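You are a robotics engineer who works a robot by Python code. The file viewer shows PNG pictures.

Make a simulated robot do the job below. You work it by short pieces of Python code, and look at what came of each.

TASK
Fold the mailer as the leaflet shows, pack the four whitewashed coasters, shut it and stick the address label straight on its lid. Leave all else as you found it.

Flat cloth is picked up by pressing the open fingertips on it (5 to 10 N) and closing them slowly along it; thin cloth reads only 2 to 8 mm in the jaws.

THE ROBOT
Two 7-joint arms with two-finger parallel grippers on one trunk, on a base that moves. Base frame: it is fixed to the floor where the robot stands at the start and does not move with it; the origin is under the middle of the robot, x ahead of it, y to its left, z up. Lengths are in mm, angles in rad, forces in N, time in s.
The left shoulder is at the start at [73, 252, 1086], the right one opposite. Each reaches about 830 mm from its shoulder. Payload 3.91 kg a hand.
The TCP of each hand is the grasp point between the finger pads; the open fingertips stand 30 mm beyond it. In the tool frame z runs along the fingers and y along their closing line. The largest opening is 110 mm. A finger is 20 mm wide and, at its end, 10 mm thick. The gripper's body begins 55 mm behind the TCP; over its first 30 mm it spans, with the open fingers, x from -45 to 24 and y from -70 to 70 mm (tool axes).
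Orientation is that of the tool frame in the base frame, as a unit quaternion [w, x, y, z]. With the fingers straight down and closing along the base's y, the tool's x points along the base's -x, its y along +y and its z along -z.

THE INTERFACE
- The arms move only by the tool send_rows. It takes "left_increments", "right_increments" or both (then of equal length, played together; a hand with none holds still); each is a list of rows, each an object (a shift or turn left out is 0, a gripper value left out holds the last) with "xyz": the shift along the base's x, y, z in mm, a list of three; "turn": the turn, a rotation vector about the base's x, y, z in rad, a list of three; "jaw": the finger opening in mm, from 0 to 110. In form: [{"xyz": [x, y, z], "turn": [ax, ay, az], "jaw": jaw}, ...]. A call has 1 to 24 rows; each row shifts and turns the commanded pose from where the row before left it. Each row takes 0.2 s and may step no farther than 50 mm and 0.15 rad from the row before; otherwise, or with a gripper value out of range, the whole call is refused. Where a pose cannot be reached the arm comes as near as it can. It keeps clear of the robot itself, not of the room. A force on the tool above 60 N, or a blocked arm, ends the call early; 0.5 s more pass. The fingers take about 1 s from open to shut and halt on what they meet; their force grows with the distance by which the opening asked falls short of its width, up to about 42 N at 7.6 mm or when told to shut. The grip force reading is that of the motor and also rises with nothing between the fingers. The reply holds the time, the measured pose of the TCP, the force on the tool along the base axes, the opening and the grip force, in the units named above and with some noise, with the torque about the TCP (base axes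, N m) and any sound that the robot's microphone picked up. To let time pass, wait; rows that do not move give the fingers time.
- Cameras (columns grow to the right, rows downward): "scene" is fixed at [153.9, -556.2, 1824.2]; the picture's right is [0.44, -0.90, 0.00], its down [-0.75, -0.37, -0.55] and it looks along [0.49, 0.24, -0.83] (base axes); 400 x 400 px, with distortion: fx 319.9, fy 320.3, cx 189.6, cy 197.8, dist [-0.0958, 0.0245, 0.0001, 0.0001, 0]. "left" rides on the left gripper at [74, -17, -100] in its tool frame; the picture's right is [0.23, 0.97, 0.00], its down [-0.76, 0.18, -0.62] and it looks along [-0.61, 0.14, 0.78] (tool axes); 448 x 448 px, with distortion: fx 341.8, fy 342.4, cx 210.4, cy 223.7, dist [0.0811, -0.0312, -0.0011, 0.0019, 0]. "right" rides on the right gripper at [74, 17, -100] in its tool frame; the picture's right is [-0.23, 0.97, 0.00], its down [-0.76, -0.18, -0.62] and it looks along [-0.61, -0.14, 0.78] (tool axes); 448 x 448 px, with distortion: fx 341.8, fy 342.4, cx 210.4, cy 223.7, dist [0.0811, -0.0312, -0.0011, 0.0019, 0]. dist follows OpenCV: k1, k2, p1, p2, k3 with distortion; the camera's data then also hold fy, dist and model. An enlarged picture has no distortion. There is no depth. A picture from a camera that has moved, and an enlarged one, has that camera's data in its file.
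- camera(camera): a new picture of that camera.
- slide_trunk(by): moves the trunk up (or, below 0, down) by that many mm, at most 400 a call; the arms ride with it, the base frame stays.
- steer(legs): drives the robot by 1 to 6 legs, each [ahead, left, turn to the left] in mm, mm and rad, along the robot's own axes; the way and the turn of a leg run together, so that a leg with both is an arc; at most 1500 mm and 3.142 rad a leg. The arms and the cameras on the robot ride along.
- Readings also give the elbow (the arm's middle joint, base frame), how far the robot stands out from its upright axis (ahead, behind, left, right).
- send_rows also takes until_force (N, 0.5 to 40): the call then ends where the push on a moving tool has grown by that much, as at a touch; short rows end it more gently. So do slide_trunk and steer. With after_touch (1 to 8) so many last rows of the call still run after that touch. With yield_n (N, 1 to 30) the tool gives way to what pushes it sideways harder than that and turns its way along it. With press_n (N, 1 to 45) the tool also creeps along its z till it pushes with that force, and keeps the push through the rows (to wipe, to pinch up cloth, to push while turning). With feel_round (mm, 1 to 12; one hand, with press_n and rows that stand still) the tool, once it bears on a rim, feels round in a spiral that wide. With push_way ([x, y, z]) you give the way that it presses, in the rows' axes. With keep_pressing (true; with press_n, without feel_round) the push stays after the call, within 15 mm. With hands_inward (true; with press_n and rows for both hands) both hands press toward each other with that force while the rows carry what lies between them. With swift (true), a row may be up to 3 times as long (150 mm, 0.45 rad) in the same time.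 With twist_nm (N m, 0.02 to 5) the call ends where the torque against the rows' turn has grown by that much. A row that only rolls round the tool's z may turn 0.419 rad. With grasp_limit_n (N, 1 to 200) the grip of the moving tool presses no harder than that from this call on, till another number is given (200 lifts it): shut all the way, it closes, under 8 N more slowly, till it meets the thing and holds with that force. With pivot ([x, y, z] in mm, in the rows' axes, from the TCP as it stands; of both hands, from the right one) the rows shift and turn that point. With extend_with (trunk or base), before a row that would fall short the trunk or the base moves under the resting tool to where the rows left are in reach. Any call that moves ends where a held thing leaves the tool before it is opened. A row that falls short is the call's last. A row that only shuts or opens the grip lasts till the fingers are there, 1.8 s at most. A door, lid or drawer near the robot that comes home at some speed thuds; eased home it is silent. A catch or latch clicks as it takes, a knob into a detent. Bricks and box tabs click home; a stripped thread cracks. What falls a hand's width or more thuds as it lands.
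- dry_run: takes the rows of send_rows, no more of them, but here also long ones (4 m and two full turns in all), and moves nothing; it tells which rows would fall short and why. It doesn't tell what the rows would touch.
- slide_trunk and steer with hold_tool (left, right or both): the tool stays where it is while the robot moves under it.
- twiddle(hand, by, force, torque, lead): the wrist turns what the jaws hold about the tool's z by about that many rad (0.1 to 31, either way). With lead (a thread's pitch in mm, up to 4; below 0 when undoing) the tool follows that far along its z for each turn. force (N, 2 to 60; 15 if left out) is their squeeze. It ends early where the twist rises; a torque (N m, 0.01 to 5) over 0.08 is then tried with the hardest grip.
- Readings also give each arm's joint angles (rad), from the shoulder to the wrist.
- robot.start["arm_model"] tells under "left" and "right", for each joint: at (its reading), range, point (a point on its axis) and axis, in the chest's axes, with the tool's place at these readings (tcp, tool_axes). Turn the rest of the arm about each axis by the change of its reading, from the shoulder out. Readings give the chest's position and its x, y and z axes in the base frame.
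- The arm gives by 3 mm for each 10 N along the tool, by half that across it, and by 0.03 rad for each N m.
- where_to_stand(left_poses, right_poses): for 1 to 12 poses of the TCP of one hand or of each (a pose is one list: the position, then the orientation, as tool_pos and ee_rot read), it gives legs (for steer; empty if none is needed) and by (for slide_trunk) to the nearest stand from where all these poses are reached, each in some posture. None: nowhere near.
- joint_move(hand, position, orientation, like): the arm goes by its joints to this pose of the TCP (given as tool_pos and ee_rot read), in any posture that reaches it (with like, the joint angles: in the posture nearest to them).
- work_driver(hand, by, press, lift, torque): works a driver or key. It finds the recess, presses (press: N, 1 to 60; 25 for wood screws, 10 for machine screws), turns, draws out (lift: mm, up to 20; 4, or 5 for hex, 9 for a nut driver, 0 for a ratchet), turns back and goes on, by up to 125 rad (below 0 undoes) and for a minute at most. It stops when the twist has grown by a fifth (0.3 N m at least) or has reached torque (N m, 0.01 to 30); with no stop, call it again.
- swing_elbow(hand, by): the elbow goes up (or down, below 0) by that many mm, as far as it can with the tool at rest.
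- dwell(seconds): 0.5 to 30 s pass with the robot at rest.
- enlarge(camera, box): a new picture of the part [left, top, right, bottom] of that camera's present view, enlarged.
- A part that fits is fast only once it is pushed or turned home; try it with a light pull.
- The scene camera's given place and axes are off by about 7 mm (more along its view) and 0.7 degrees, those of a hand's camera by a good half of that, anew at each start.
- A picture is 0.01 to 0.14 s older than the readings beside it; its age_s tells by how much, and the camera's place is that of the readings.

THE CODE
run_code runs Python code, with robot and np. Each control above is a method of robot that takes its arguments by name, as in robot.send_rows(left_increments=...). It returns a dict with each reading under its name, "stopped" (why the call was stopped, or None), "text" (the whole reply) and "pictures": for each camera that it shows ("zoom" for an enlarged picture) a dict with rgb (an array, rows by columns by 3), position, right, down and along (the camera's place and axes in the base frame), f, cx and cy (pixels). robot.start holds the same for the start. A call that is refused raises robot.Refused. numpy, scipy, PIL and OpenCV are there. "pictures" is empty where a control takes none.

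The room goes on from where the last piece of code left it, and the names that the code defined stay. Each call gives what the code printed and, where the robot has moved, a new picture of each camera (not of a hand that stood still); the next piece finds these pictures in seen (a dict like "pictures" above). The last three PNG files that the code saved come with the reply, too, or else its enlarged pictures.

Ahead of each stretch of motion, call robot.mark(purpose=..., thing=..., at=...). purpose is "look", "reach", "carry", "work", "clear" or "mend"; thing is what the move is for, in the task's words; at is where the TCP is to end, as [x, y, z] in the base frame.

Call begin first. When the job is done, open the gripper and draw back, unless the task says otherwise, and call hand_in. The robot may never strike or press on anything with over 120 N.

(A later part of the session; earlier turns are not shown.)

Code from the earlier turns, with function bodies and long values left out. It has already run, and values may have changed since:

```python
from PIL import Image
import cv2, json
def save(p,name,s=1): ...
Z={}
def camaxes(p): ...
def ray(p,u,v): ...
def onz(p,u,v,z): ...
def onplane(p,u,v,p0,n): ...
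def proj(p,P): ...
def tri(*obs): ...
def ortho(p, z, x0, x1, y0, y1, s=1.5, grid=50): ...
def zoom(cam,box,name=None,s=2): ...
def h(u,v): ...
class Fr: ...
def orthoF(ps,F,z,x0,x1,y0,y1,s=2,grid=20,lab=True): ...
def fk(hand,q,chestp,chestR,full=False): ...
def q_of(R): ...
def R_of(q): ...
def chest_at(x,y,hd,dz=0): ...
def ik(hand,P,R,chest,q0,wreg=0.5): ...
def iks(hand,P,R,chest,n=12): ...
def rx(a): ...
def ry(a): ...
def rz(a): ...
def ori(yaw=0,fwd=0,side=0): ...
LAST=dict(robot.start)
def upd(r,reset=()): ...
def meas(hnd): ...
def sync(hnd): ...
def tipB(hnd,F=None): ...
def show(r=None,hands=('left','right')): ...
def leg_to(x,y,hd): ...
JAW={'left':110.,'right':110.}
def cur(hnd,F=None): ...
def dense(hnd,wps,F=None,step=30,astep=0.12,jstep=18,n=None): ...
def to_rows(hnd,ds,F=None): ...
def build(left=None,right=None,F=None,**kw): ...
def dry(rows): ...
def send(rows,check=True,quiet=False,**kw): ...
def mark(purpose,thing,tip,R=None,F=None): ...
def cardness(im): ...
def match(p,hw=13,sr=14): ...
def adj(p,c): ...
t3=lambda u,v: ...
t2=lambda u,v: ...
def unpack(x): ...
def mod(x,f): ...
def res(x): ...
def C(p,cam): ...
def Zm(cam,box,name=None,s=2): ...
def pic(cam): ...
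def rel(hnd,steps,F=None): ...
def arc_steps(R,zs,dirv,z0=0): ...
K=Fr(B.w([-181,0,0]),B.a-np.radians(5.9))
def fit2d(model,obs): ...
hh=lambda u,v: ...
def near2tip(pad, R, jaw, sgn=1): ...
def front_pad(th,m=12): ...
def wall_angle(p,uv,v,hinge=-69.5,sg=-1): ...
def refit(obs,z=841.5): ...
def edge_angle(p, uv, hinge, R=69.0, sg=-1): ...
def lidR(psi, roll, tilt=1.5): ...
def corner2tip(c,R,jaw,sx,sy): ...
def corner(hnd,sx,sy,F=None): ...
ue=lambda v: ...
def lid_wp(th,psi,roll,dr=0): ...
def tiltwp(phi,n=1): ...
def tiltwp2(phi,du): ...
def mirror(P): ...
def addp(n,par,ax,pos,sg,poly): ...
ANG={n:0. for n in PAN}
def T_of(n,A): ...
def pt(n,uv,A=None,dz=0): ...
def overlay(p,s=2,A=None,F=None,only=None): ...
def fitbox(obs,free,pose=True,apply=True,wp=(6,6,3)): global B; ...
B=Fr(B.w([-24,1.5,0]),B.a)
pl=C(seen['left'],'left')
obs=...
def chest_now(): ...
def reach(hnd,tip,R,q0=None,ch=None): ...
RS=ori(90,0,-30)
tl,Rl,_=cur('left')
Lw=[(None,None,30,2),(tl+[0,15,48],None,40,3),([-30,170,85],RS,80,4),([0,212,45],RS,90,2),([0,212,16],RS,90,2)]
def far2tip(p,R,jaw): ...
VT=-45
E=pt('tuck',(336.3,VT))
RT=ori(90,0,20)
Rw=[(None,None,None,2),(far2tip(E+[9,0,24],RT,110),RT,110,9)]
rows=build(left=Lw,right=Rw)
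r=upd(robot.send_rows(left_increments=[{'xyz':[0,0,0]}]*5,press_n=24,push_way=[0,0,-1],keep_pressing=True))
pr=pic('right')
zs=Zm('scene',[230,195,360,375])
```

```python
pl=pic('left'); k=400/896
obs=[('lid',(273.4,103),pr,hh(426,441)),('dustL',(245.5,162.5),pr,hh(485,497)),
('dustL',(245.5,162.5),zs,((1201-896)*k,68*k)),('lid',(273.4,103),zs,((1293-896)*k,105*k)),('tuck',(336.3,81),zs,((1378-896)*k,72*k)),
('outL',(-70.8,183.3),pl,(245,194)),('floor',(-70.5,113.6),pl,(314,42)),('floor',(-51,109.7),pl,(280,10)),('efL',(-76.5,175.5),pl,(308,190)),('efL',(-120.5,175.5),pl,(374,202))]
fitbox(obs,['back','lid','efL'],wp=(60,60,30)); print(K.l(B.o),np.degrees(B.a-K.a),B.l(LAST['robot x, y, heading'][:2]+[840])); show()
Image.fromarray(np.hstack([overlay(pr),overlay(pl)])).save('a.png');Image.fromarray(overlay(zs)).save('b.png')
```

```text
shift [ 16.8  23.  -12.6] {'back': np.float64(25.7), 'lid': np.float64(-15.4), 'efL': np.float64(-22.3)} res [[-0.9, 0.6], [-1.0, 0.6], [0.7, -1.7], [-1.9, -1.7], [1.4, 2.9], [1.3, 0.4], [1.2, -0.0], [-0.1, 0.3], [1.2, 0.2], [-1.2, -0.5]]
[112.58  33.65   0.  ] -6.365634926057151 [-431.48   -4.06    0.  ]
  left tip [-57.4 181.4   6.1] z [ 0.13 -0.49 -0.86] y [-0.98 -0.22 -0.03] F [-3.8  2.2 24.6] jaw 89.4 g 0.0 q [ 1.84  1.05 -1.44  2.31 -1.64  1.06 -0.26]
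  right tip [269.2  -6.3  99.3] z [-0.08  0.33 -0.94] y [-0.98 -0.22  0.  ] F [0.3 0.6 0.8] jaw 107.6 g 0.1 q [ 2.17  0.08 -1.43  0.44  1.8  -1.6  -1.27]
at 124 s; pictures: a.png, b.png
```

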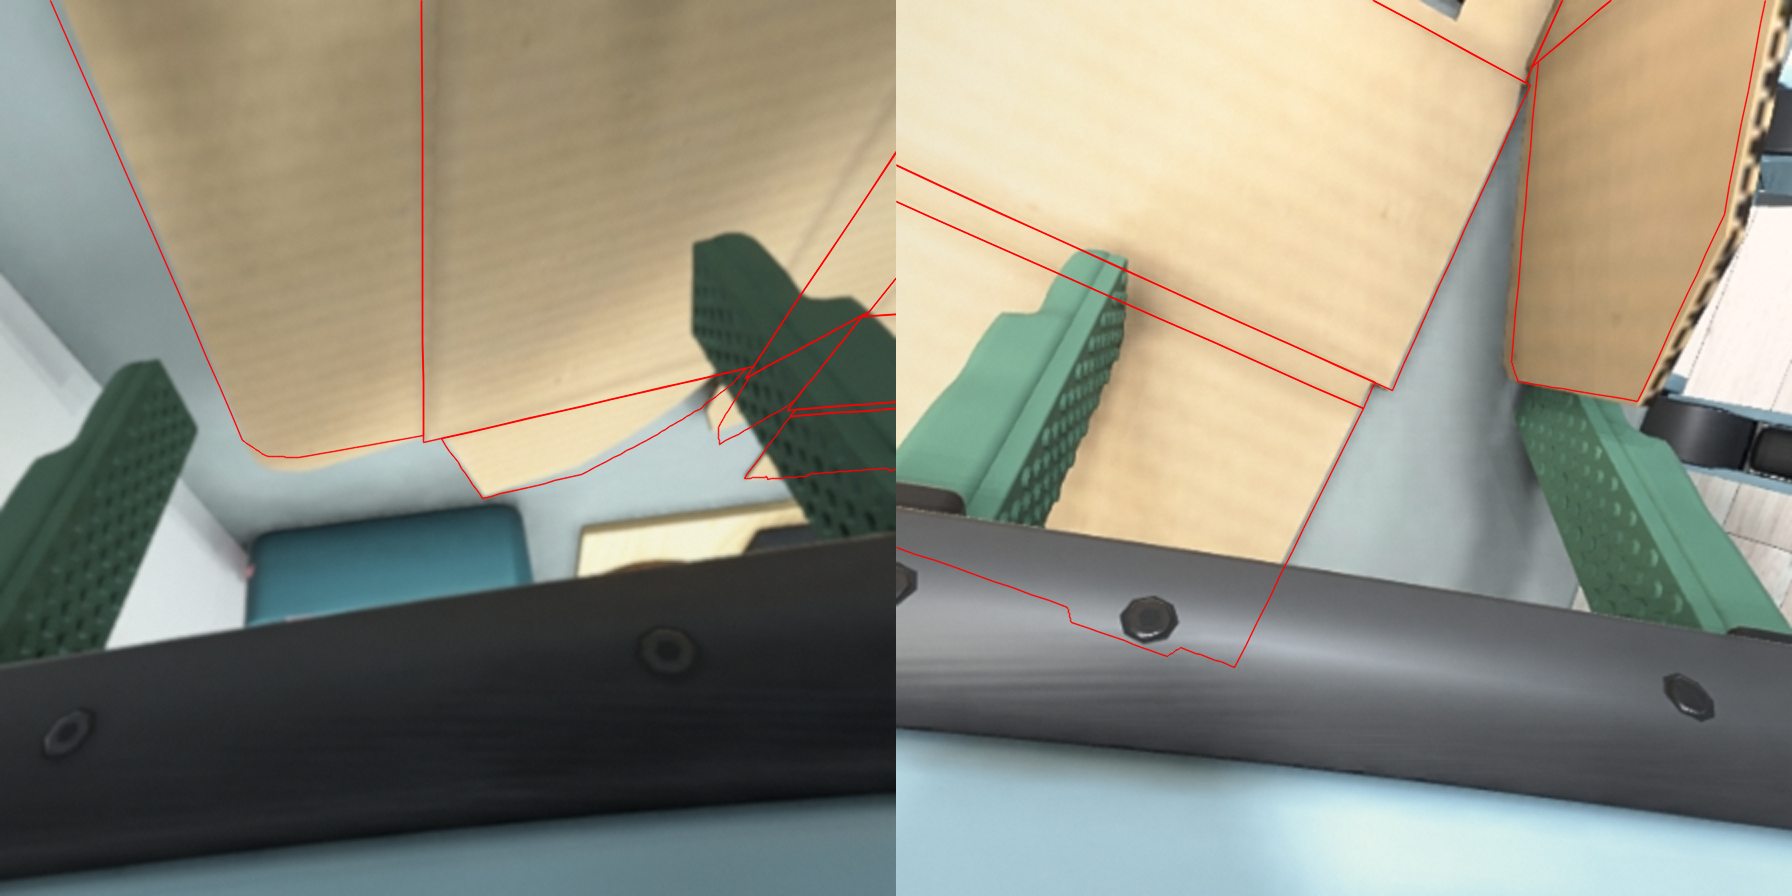

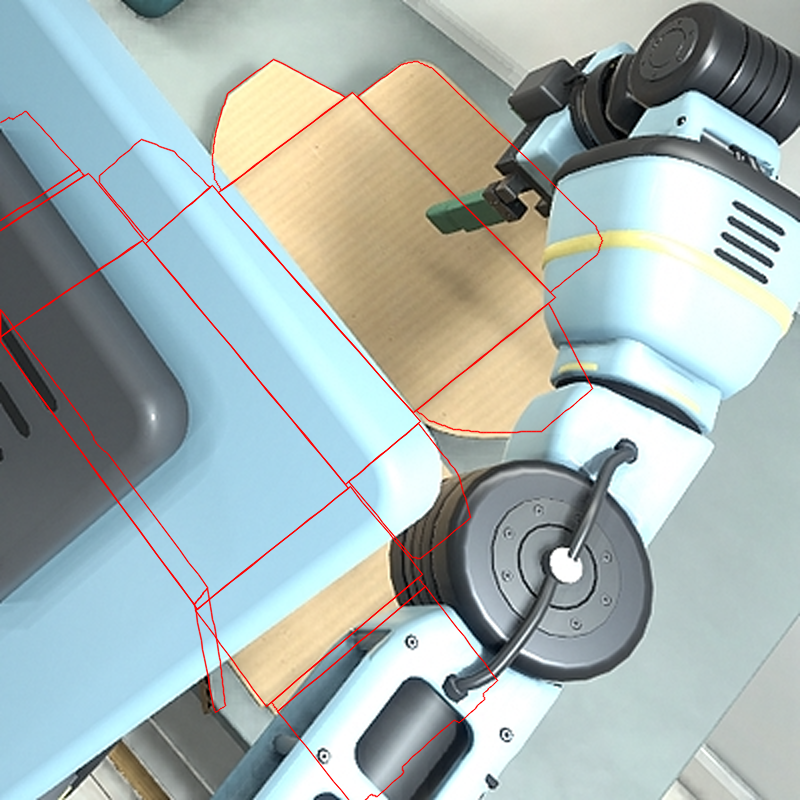

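```python
RS=ori(90,0,-25); tl,Rl,_=cur('left')
E=pt('tuck',(336.3,VT)); print(E)
Lw=[(tl+[0,4,22],None,None,1),(tl+[0,28,26],None,None,2),([0,206,28],RS,90,3),([0,205,23],RS,90,1)]
Rw=[(far2tip(E+[9,0,24],RT,110),RT,110,5),(far2tip(E+[9,0,5],RT,110),RT,110,2)]
mark('mend','hold on the mailer side panel',[0,205,8],RS)
r=send(build(left=Lw,right=Rw))
r=send(build(left=[([0,205,1],RS,None,5)]),until_force=3,quiet=True)
r=upd(robot.send_rows(left_increments=[{'xyz':[0,0,0]}]*5,press_n=24,push_way=[0,0,-1],keep_pressing=True)); show(r)
pr=pic('right'); pl=pic('left')
Image.fromarray(np.hstack([overlay(pr),overlay(pl)])).save('a.png')
```

```text
[326.94 -45.    62.81]
stopped: None ["left joints allow a turn about the tool's z of: [2.269, -3.665]", "right joints allow a turn about the tool's z of: [4.014, -1.92]"]
  left tip [  0.6 204.1  15.6] z [-0.02 -0.42 -0.91] y [-1.    0.    0.02] F [-3.  -0.9  6.2] jaw 90.3 g 1.4 q [ 1.9   0.9  -1.42  1.99 -1.41  1.27 -0.67]
  right tip [281.1 -44.7  66.6] z [-0.    0.34 -0.94] y [-1.    0.    0.01] F [ 0.  -0.7 -0.3] jaw 107.6 g 0.1 q [ 2.1   0.27 -1.42  0.71  1.75 -1.48 -1.  ]
stopped: None ["left joints allow a turn about the tool's z of: [2.269, -3.665]"]
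  left tip [  0.4 204.3   5.9] z [ 0.01 -0.42 -0.91] y [-1.   -0.   -0.01] F [-7.3  2.9 20.9] jaw 88.9 g 0.0 q [ 1.88  0.91 -1.43  2.   -1.45  1.24 -0.67]
  right tip [279.6 -44.8  67.8] z [-0.    0.34 -0.94] y [-1. -0.  0.] F [ 0.2  0.  -0.5] jaw 107.6 g 0.4 q [ 2.1   0.27 -1.42  0.71  1.75 -1.48 -1.  ]
at 128 s; pictures: scene, right, left, a.png
```

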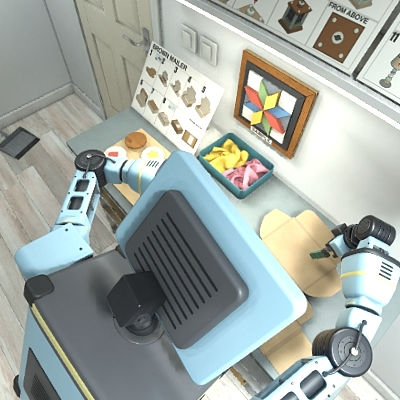

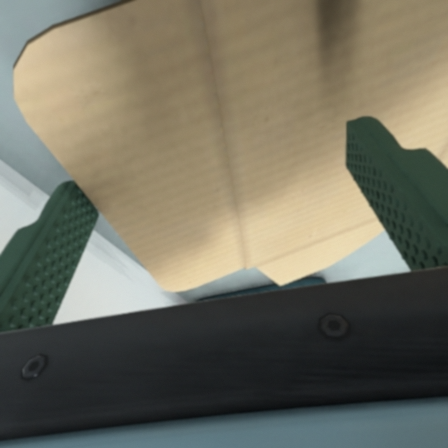

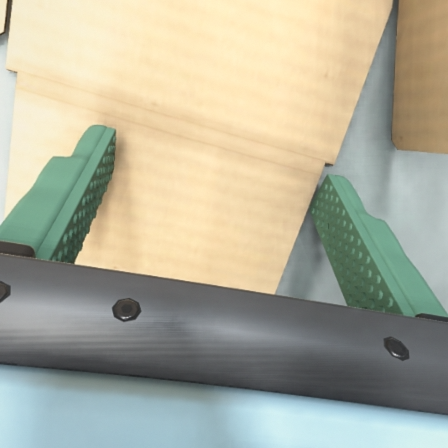

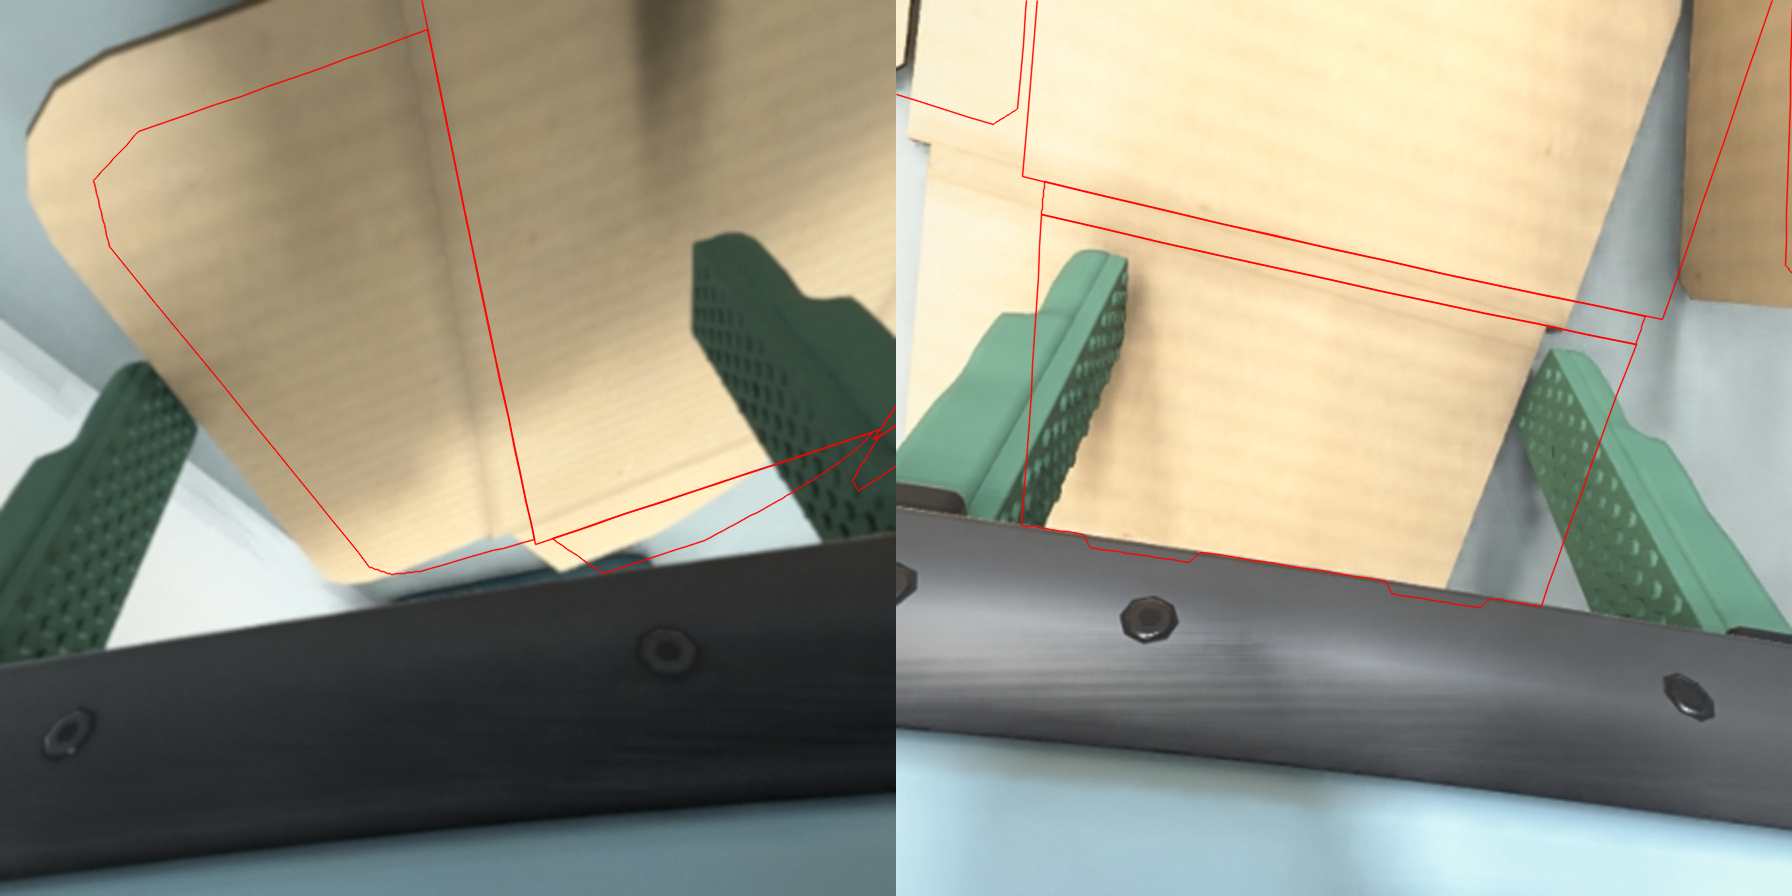

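```python
zs=Zm('scene',[230,195,360,375]); save(zs,'b.png',2)
h2=lambda u,v:hh(u-896,v)
obs=[('lid',(273.4,103),pr,hh(490,540)),('dustL',(245.5,162.5),pr,hh(561,571)),('tuck',(320,-98),pr,hh(105,51)),('tuck',(331,-93),pr,hh(54,84)),('tuck',(335.5,-85),pr,hh(27,137)),
('outL',(-70.8,183.3),pl,h2(1563,331)),('outL',(70.8,183.3),pl,h2(908,138)),('efL',(-76.5,175.5),pl,h2(1691,298)),('ebL',(72.5,171.5),pl,h2(906,62))]
ANG.update(back=20,lid=-5)
fitbox(obs,['back','lid','efL'],wp=(60,60,30)); print(K.l(B.o),np.degrees(B.a-K.a),B.l(LAST['robot x, y, heading'][:2]+[840])); show(); print(B.R.T@np.array(LAST['left_moment']))
Image.fromarray(np.hstack([overlay(pr),overlay(pl)])).save('a.png');Image.fromarray(overlay(zs)).save('b.png'); print(pt('tuck',(336.3,-45)))
```

```text
shift [13.   3.3 -2.7] {'back': np.float64(36.1), 'lid': np.float64(-31.7), 'efL': np.float64(-21.0)} res [[3.8, -2.4], [4.1, 0.9], [-5.1, -2.6], [-4.6, 0.5], [2.3, 0.6], [0.5, -0.3], [-0.6, 2.2], [0.1, 0.8], [-1.3, 3.6]]
[125.85  35.49   0.  ] -9.042610116151591 [-443.72  -28.17    0.  ]
  left tip [-22.  200.2   5.9] z [ 0.03 -0.42 -0.91] y [-1.   -0.05 -0.01] F [-7.4  2.6 20.9] jaw 88.9 g 0.0 q [ 1.88  0.91 -1.43  2.   -1.45  1.24 -0.67]
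  right tip [268.5 -35.6  67.8] z [-0.02  0.34 -0.94] y [-1.   -0.05  0.  ] F [ 0.2  0.  -0.5] jaw 107.6 g 0.4 q [ 2.1   0.27 -1.42  0.71  1.75 -1.48 -1.  ]
[-0.   -0.79  0.06]
[322.71 -45.    53.61]
at 128 s; pictures: a.png, b.png
```

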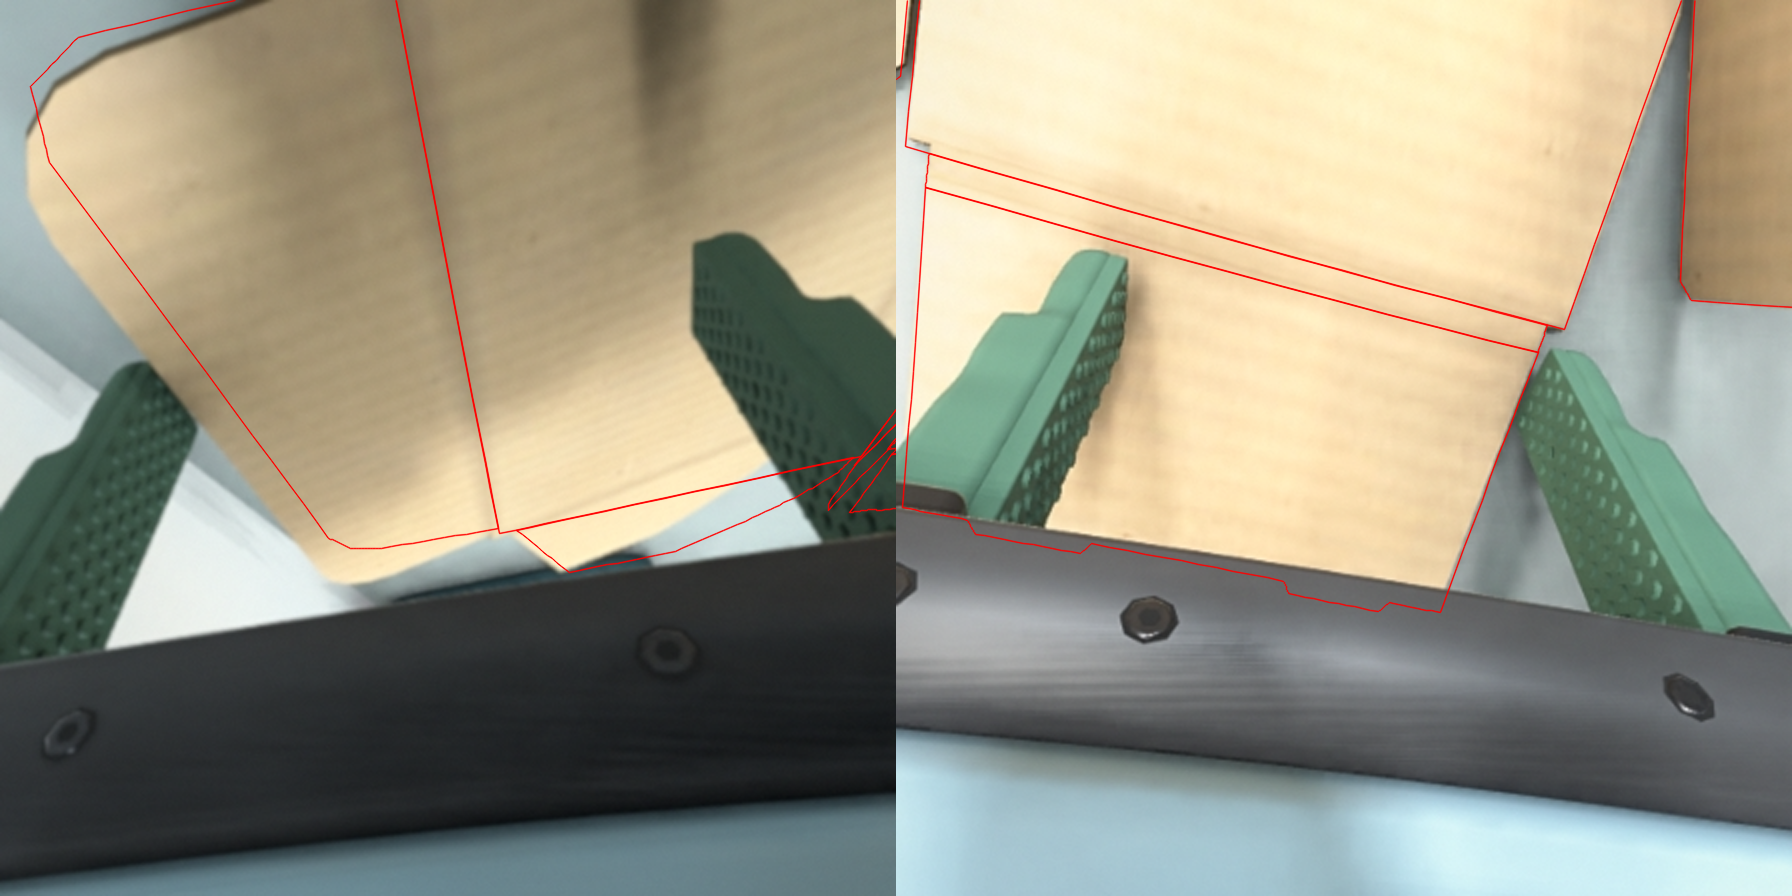

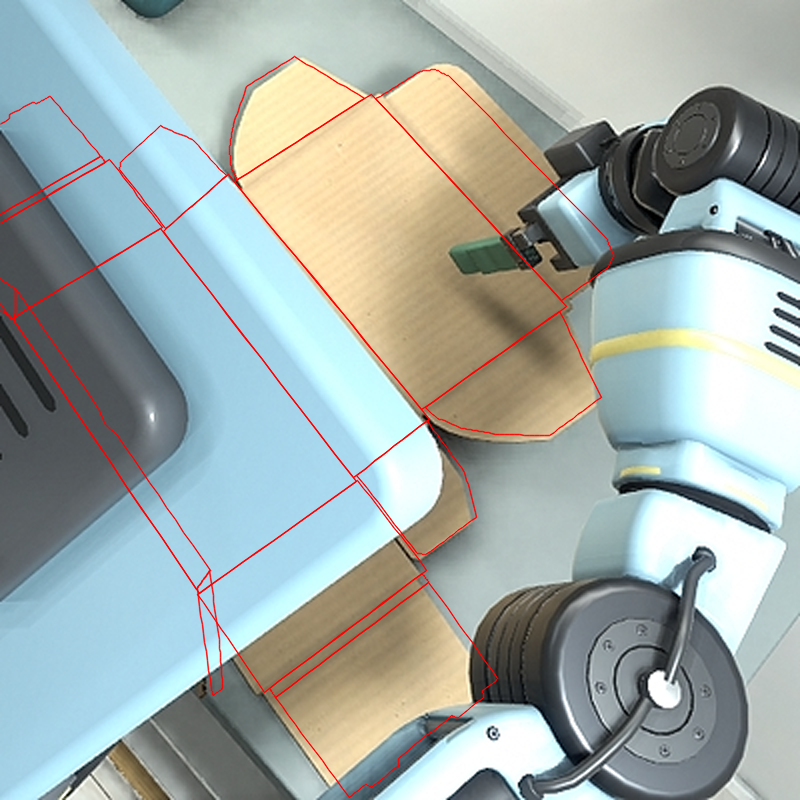

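```python
obs=[('lid',(273.4,103),pr,hh(490,540)),('dustL',(245.5,162.5),pr,hh(561,571)),('tuck',(320,-98),pr,hh(105,51)),
('outL',(-70.8,183.3),pl,h2(1563,331)),('outL',(70.8,183.3),pl,h2(908,138)),('efL',(-76.5,175.5),pl,h2(1691,298)),('ebL',(72.5,171.5),pl,h2(906,62)),
('dustL',(245.5,162.5),zs,hh(298,61)),('lid',(273.4,103),zs,hh(381,96)),('dustR',(245.5,-162.5),zs,hh(602,400)),('dustR',(197.5,-162.5),zs,hh(551,440)),('lid',(140,-103),zs,hh(424,414)),('ebR',(120.5,-175.5),zs,hh(474,515)),('outR',(-70.8,-183.3),zs,hh(258,693))]
ANG.update(back=20,lid=-5)
fitbox(obs,['back','lid','efL','tuck'],wp=(60,60,30)); print(K.l(B.o),np.degrees(B.a-K.a),B.l(LAST['robot x, y, heading'][:2]+[840])); show()
Image.fromarray(np.hstack([overlay(pr),cv2.resize(overlay(zs),(896,896))])).save('a.png'); print(pt('tuck',(336.3,-45)))
```

```text
shift [-1.8 -0.2 -0.7] {'back': np.float64(32.5), 'lid': np.float64(-26.3), 'efL': np.float64(-21.6), 'tuck': np.float64(13.7)} res [[2.1, -2.9], [1.7, -0.1], [-6.3, 2.7], [-0.1, 0.3], [-1.0, 0.6], [0.2, 1.7], [-1.6, 2.0], [0.8, -2.3], [-4.1, -0.1], [0.5, 1.9], [-1.2, 0.6], [-0.3, -1.3], [0.5, 5.1], [0.7, 1.4]]
[124.07  35.59   0.  ] -9.72070140192063 [-441.58  -33.21    0.  ]
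  left tip [-22.6 200.1   5.9] z [ 0.03 -0.42 -0.91] y [-1.   -0.06 -0.01] F [-7.4  2.5 20.9] jaw 88.9 g 0.0 q [ 1.88  0.91 -1.43  2.   -1.45  1.24 -0.67]
  right tip [270.7 -32.3  67.8] z [-0.02  0.34 -0.94] y [-1.   -0.06  0.  ] F [ 0.2  0.  -0.5] jaw 107.6 g 0.4 q [ 2.1   0.27 -1.42  0.71  1.75 -1.48 -1.  ]
[321.03 -45.    74.35]
at 128 s; pictures: a.png
```

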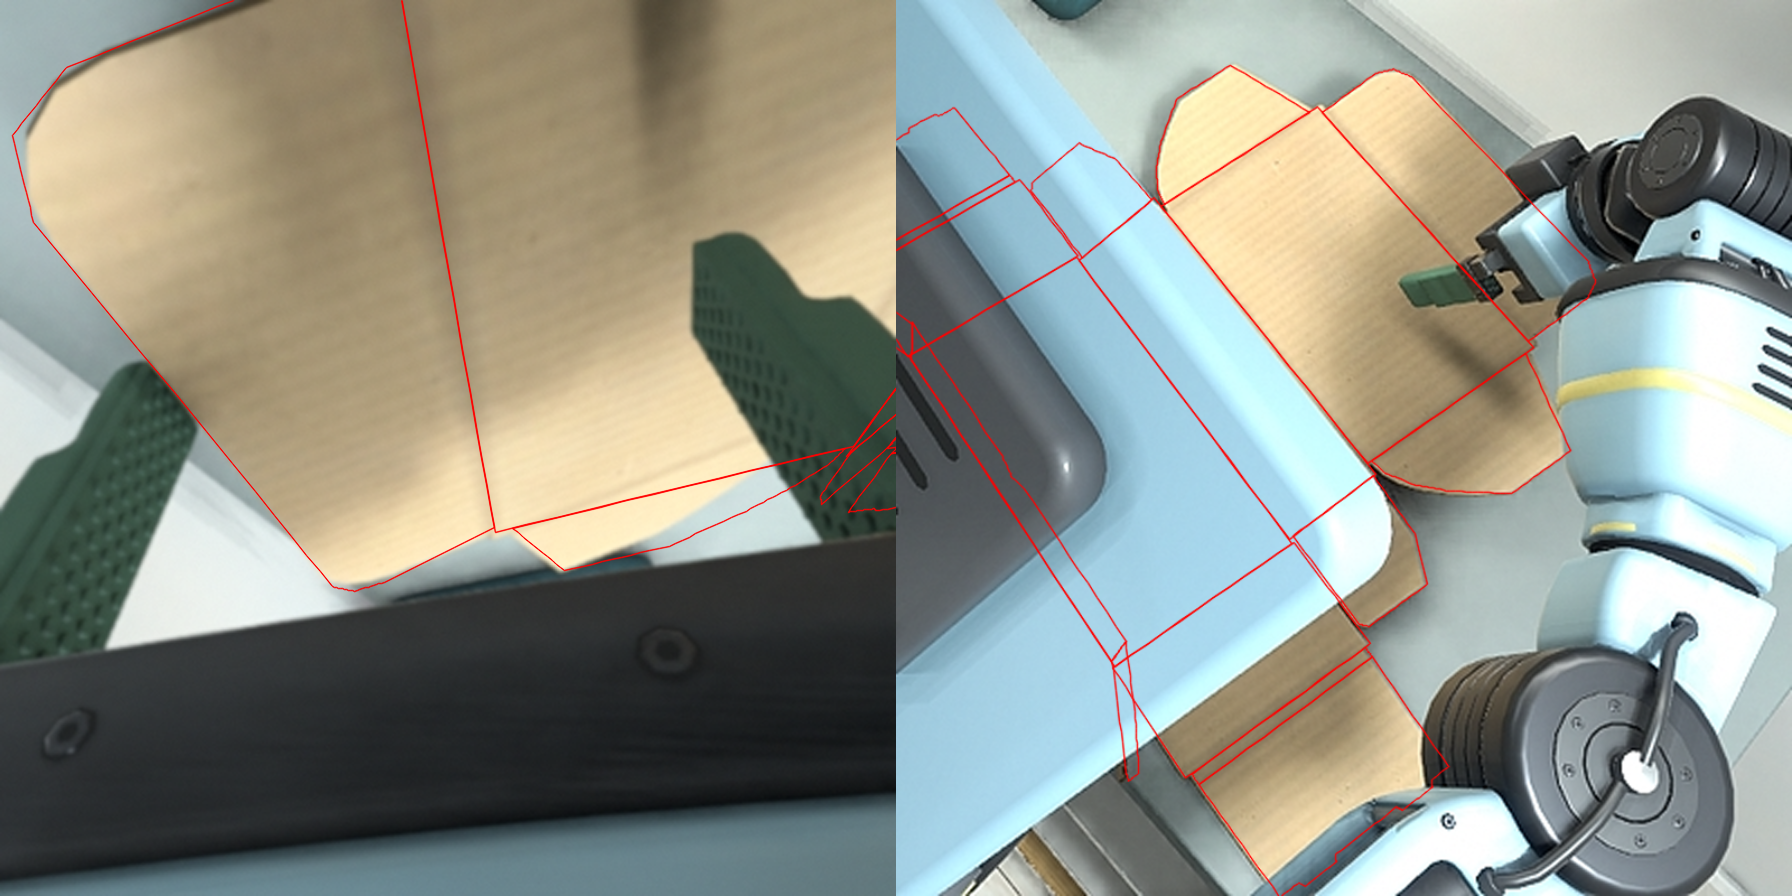

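```python
r=upd(robot.send_rows(left_increments=[{'xyz':[0,0,0]}]*2,press_n=27,push_way=[0,0,-1],keep_pressing=True))
VT=-35; RC=262.5
def lid_pad(th):
    t=np.radians(th); side=20*np.clip((90-th)/50,0,1); fwd=-45*np.clip((th-70)/65,0,1)
    R=ori(90,fwd,side); jaw=float(np.interp(th,[0,45,100,135],[107.6,107.6,50,24]))
    if th<=80: p=np.array([69.5+RC*np.cos(t)-1.5,VT,1.5+RC*np.sin(t)-18])
    else: p=np.array([69.5,VT,1.5])+(RC-18)*np.array([np.cos(t),0,np.sin(t)])+1.5*np.array([np.sin(t),0,-np.cos(t)])
    return far2tip(p,R,jaw),R,jaw
tr,Rr,_=cur('right'); JAW['right']=107.6
w=[(lid_pad(15.6)[0]+[6,0,0],RT,None,2),(lid_pad(15.6)[0],RT,None,2)]+[lid_pad(a)+(1,) for a in(18,22,27,32,38,44,50,56,62)]
mark('work','raise the mailer back wall and lid',lid_pad(135)[0],lid_pad(135)[1])
rows=build(right=w); print(dry(rows))
r=send(rows); show(None,['left'])
```

```text
(13, 'every row is in reach')
stopped: None ["right joints allow a turn about the tool's z of: [3.491, -2.443]"]
  right tip [149.  -30.9 214.1] z [-0.    0.19 -0.98] y [-1.    0.01  0.  ] F [ 2.1 -1.   1. ] jaw 90.6 g 0.9 q [ 2.37  0.44 -1.42  1.33  1.83 -1.71 -0.42]
  left tip [-20.9 199.5   6.7] z [ 0.05 -0.42 -0.91] y [-1.   -0.06 -0.02] F [-5.8  1.2 25.8] jaw 89.6 g 0.0 q [ 1.89  0.92 -1.42  2.01 -1.46  1.24 -0.66]
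at 132 s; pictures: scene, right
```

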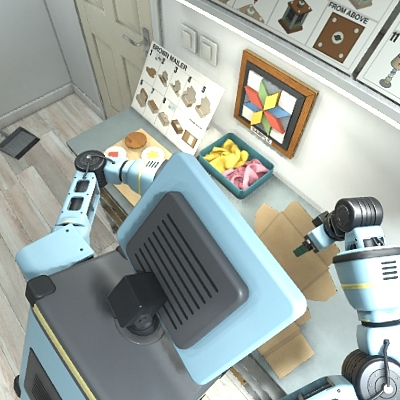

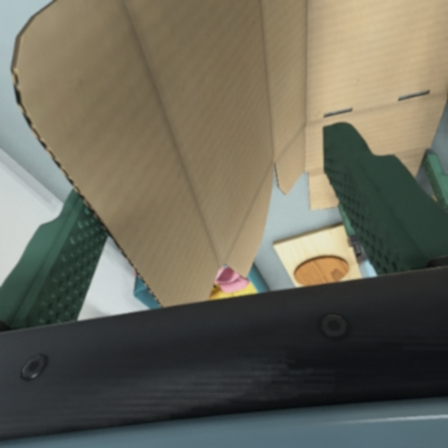

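```python
tl,Rl,_=cur('left'); ed=tl-10*Rl[:,0]; R2=rx(-6.5)@Rl
Lw=[(ed+10*R2[:,0],R2,None,4)]
w=[lid_pad(a)+(1,) for a in range(68,136,6)]+[lid_pad(135)+(1,)]
rows=build(left=Lw,right=w); print(dry(rows))
r=send(rows)
pr=pic('right'); zs=Zm('scene',[200,180,380,380]); save(zs,'b.png',2)
```

```text
(13, 'every row is in reach')
stopped: None ["left joints allow a turn about the tool's z of: [2.269, -3.84]", "right joints allow a turn about the tool's z of: [3.316, -3.316]"]
  left tip [-22.1 201.3   5.3] z [ 0.05 -0.53 -0.85] y [-1.   -0.06 -0.02] F [-5.9 -0.  26.3] jaw 89.5 g 0.1 q [ 1.83  0.96 -1.38  1.98 -1.37  1.16 -0.78]
  right tip [-111.3  -38.   184.2] z [-0.7   0.   -0.71] y [-0.71 -0.01  0.7 ] F [ 0.4 -1.2  0.4] jaw 24.3 g 0.0 q [ 2.31  0.51 -1.53  1.82  2.56 -1.67  0.02]
at 136 s; pictures: scene, right, left, b.png
```

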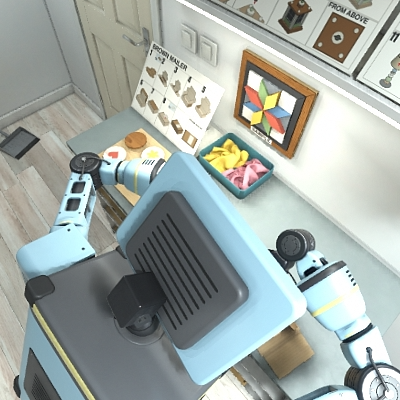

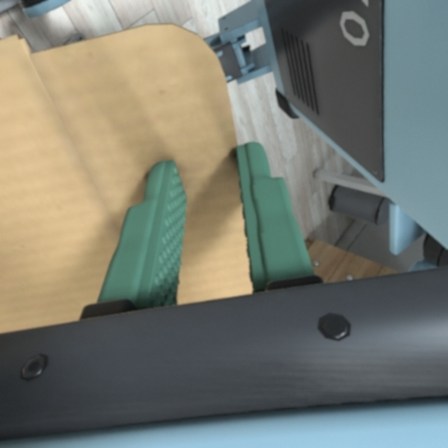

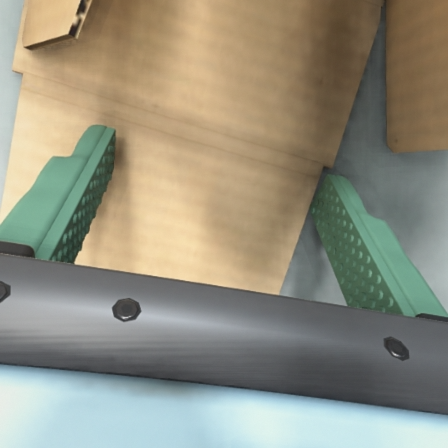

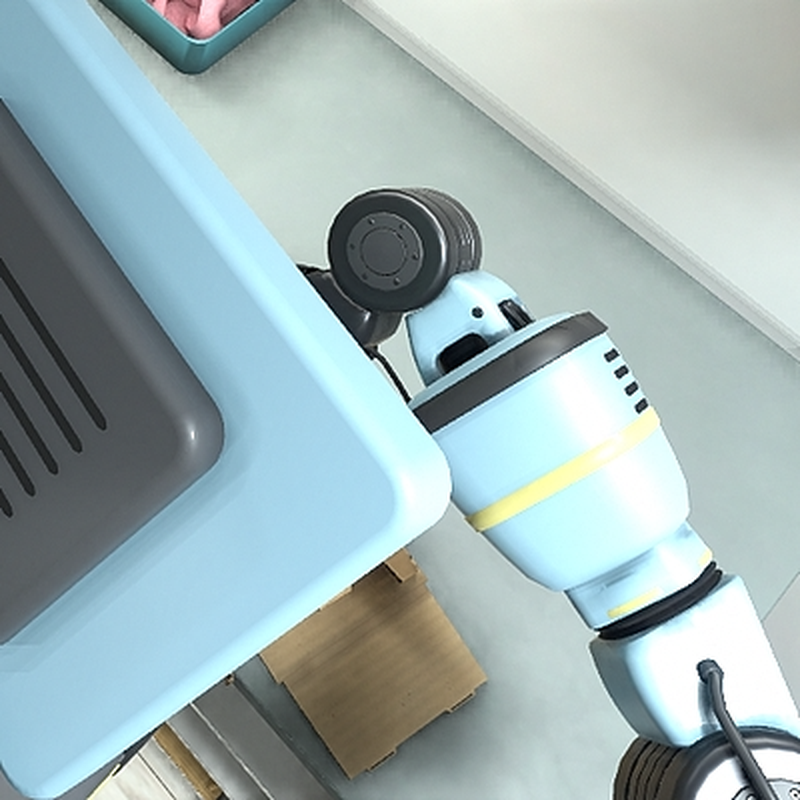

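```python
pl=pic('left'); ANG.update(back=125,lid=10,tuck=3)
obs=[('outL',(-70.8,183.3),pl,(333,167)),('outL',(70.8,183.3),pl,(12,70)),('ebL',(76.5,175.5),pl,(27,50)),('ebL',(120.5,175.5),pl,(76,38)),
('innR',(63.5,-257.3),zs,hh(489,682)),('innR',(-63.5,-257.3),zs,hh(353,779)),('outR',(-70.8,-183.3),zs,hh(279,688)),('lid',(273.4,-103),pr,(24,38)),('tuck',(320,-98),pr,(170,24))]
fitbox(obs,['back','lid','tuck']); show()
Image.fromarray(np.hstack([overlay(pr),overlay(pl)])).save('a.png')
```

```text
shift [-3.6  1.  -1.5] {'back': np.float64(130.1), 'lid': np.float64(7.6), 'tuck': np.float64(-3.3)} res [[0.1, 1.6], [-0.1, -0.3], [-0.7, -0.3], [0.5, 0.9], [-0.9, -1.4], [-3.3, 1.6], [-2.3, -3.7], [-1.8, -2.7], [-4.3, -2.7]]
  left tip [-23.7 199.8   5.3] z [ 0.06 -0.52 -0.85] y [-1.   -0.09 -0.02] F [-5.9 -0.2 26.3] jaw 89.5 g 0.1 q [ 1.83  0.96 -1.38  1.98 -1.37  1.16 -0.78]
  right tip [-106.7  -41.8  184.2] z [-0.7  -0.02 -0.71] y [-0.71 -0.02  0.7 ] F [ 0.4 -1.2  0.4] jaw 24.3 g 0.0 q [ 2.31  0.51 -1.53  1.82  2.56 -1.67  0.02]
at 136 s; pictures: a.png
```

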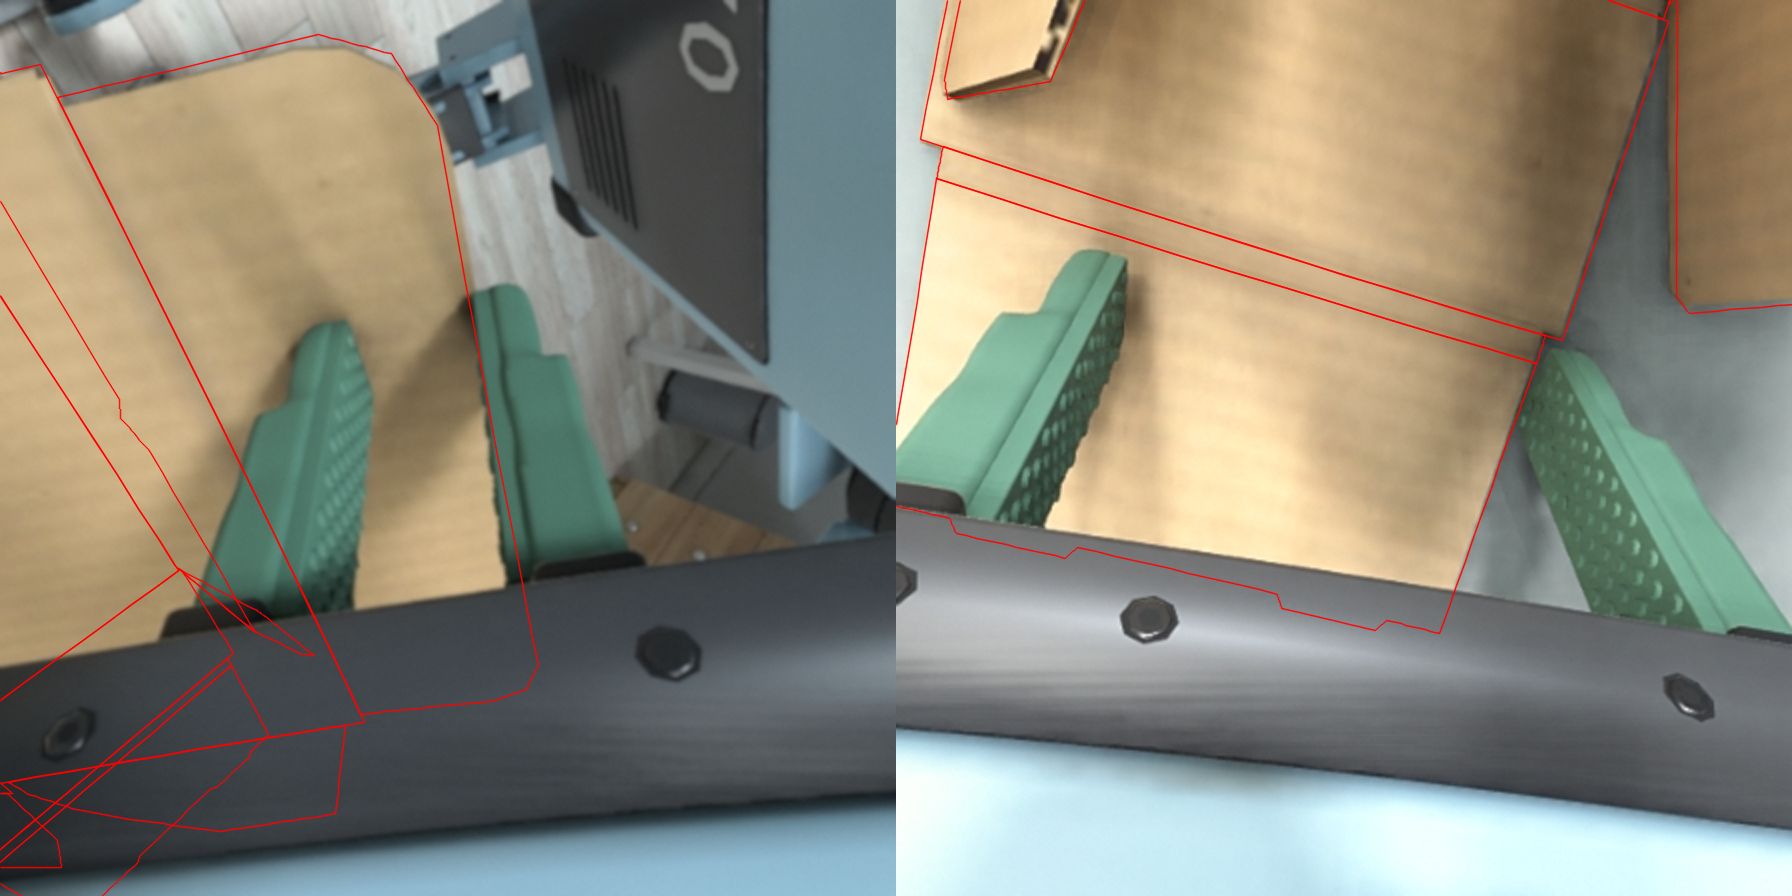

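```python
def lid_post(th,r,v=-35):
    t=np.radians(th); R=ori(90,-(180-th))
    return np.array([69.5,v,1.5])+r*np.array([np.cos(t),0,np.sin(t)])+1.5*np.array([np.sin(t),0,-np.cos(t)]),R
w=[lid_post(a,r_,v)+(j,1) for a,r_,v,j in[(135,232,-40,18),(136,210,-38,12),(137,188,-36,8),(139,166,-34,6),(141,145,-32,6),(143,125,-30,6),(146,110,-30,6),(149,100,-30,6),(152,97,-30,6),(154,97,-30,6)]]+[(None,None,None,5)]
mark('work','crease the mailer back wall',*lid_post(154,97))
rows=build(right=w); r=send(rows); print(B.R.T@np.array(LAST['right_mean force']))
pl=pic('left'); pr=pic('right'); ANG.update(back=154,lid=1,tuck=0)
Image.fromarray(np.hstack([overlay(pr),overlay(pl)])).save('a.png')
```

```text
stopped: None ["right joints allow a turn about the tool's z of: [3.665, -2.967]"]
  right tip [-21.  -29.   56.5] z [-0.45  0.   -0.89] y [-0.89 -0.01  0.45] F [-11.6  -0.5  23.9] jaw 2.8 g 0.1 q [ 2.22  0.48 -1.68  1.72  2.13 -1.55 -0.15]
[-10.74   0.51  25.8 ]
at 140 s; pictures: scene, right, a.png
```

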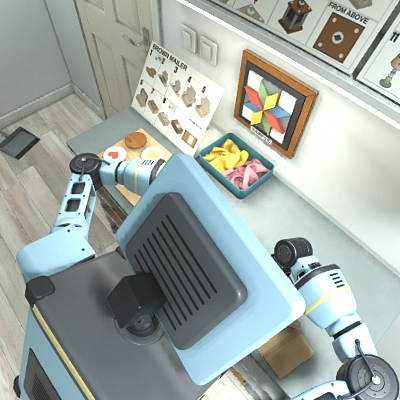

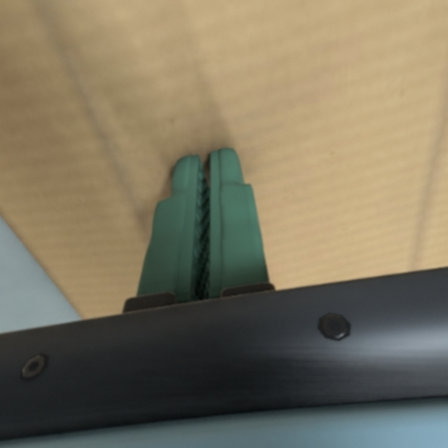

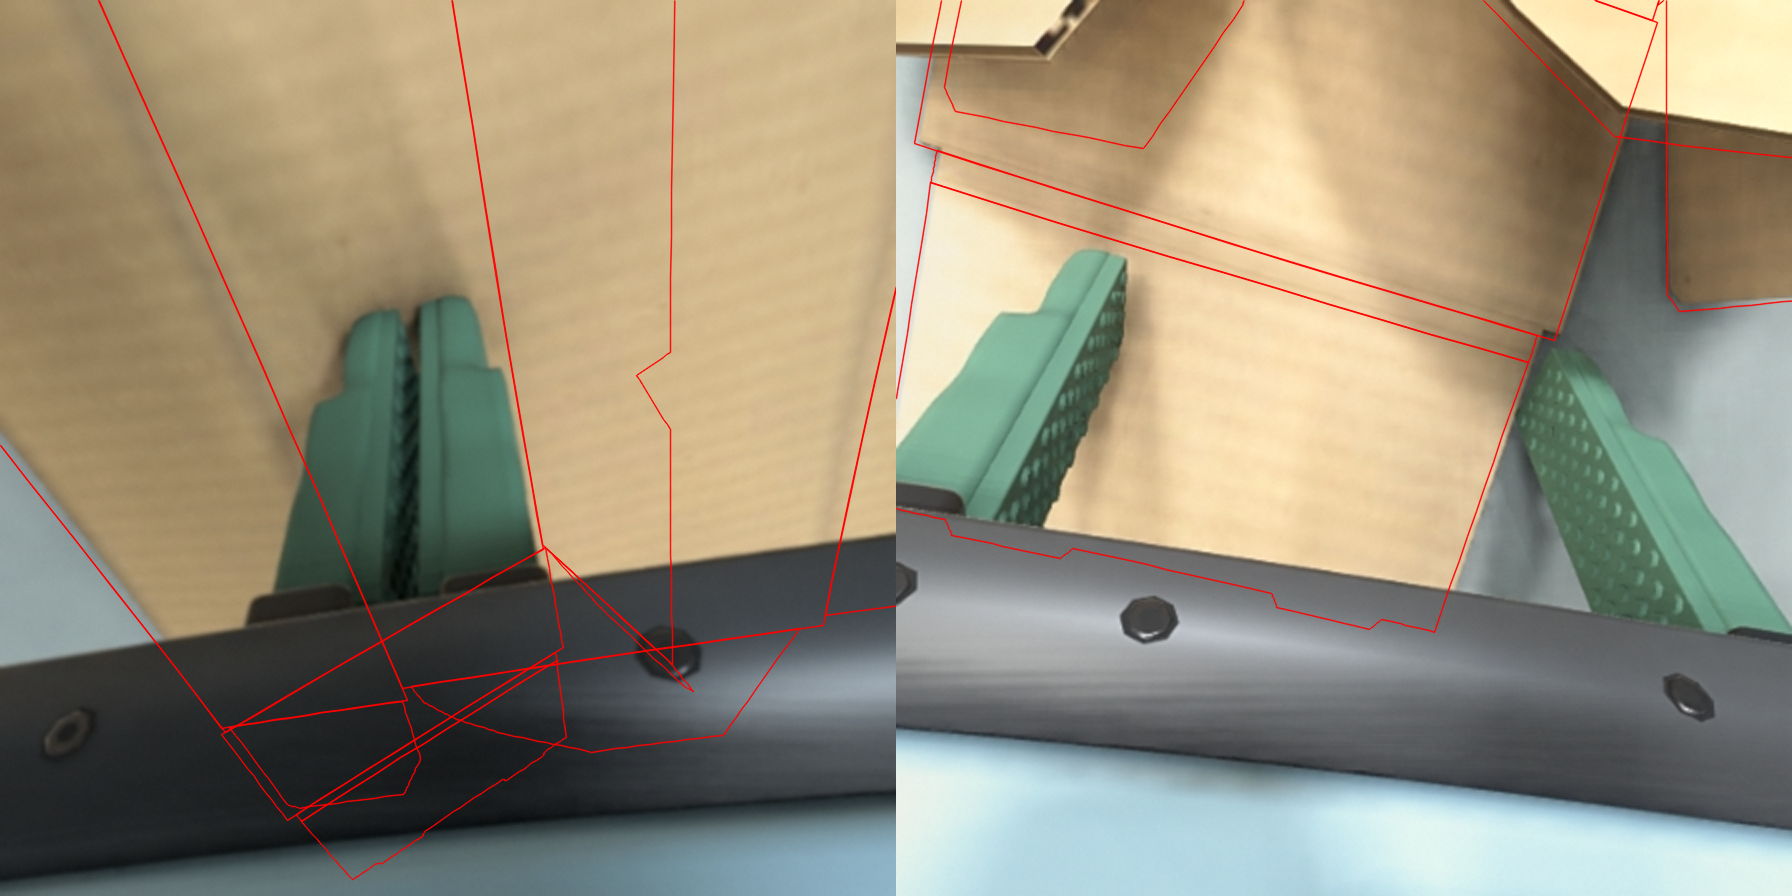

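```python
ANG.update(back=148,lid=8,ebL=-20)
obs=[('outL',(-70.8,183.3),pl,h2(1560,334)),('outL',(70.8,183.3),pl,h2(919,142)),('ebL',(120.5,175.5),pl,h2(1042,52)),('dustL',(197.5,162.5),pl,h2(1622,112))]
fitbox(obs,['back','lid','ebL'],wp=(2,2,0.5),apply=False)
for a,l in[(145,14),(148,9),(151,4),(154,0)]:
    A=dict(ANG,back=a,lid=l); print(a,pt('lid',(138,0),A),pt('lid',(170,0),A),pt('lid',(230,0),A), proj(pr,B.w(pt('lid',[(138,-60),(138,30)],A)))*2)
```

```text
shift [ 0.3 -1.   0.4] {'back': np.float64(146.9), 'lid': np.float64(11.3), 'ebL': np.float64(-16.3)} res [[0.0, 0.2], [0.1, 0.0], [0.1, -0.1], [-0.2, -0.1]]
145 [13.39  0.   40.79] [-16.49   0.    52.26] [-72.5    0.    73.76] [[184.94 256.01]
 [333.06 572.72]]
148 [11.41  0.   37.8 ] [-18.05   0.    50.3 ] [-73.28   0.    73.75] [[192.   247.72]
 [335.86 562.29]]
151 [ 9.59  0.   34.71] [-19.41   0.    48.23] [-73.79   0.    73.59] [[197.86 239.92]
 [337.93 552.23]]
154 [ 7.93  0.   31.53] [-20.83   0.    45.56] [-74.76   0.    71.86] [[202.6  232.61]
 [339.3  542.56]]
at 140 s; pictures: none, as the robot has not moved
```

```python
r=send(rel('right',[[-2.5,0,0.5],[-3,0,0],[-3,0,0]]+[[0,0,0]]*5)); print(B.R.T@np.array(LAST['right_mean force']))
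pl=pic('left'); pr=pic('right'); ANG.update(back=153,lid=1,tuck=0,ebL=-35)
Image.fromarray(np.hstack([overlay(pr),overlay(pl)])).save('a.png')
```

```text
stopped: None ["right joints allow a turn about the tool's z of: [3.665, -2.967]"]
  right tip [-22.1 -29.1  51.8] z [-0.44  0.   -0.9 ] y [-0.9  -0.01  0.44] F [ 4.9 -1.2 15.5] jaw 5.1 g 0.0 q [ 2.22  0.48 -1.69  1.75  2.1  -1.53 -0.12]
[ 5.67 -0.79 16.76]
at 143 s; pictures: scene, a.png
```

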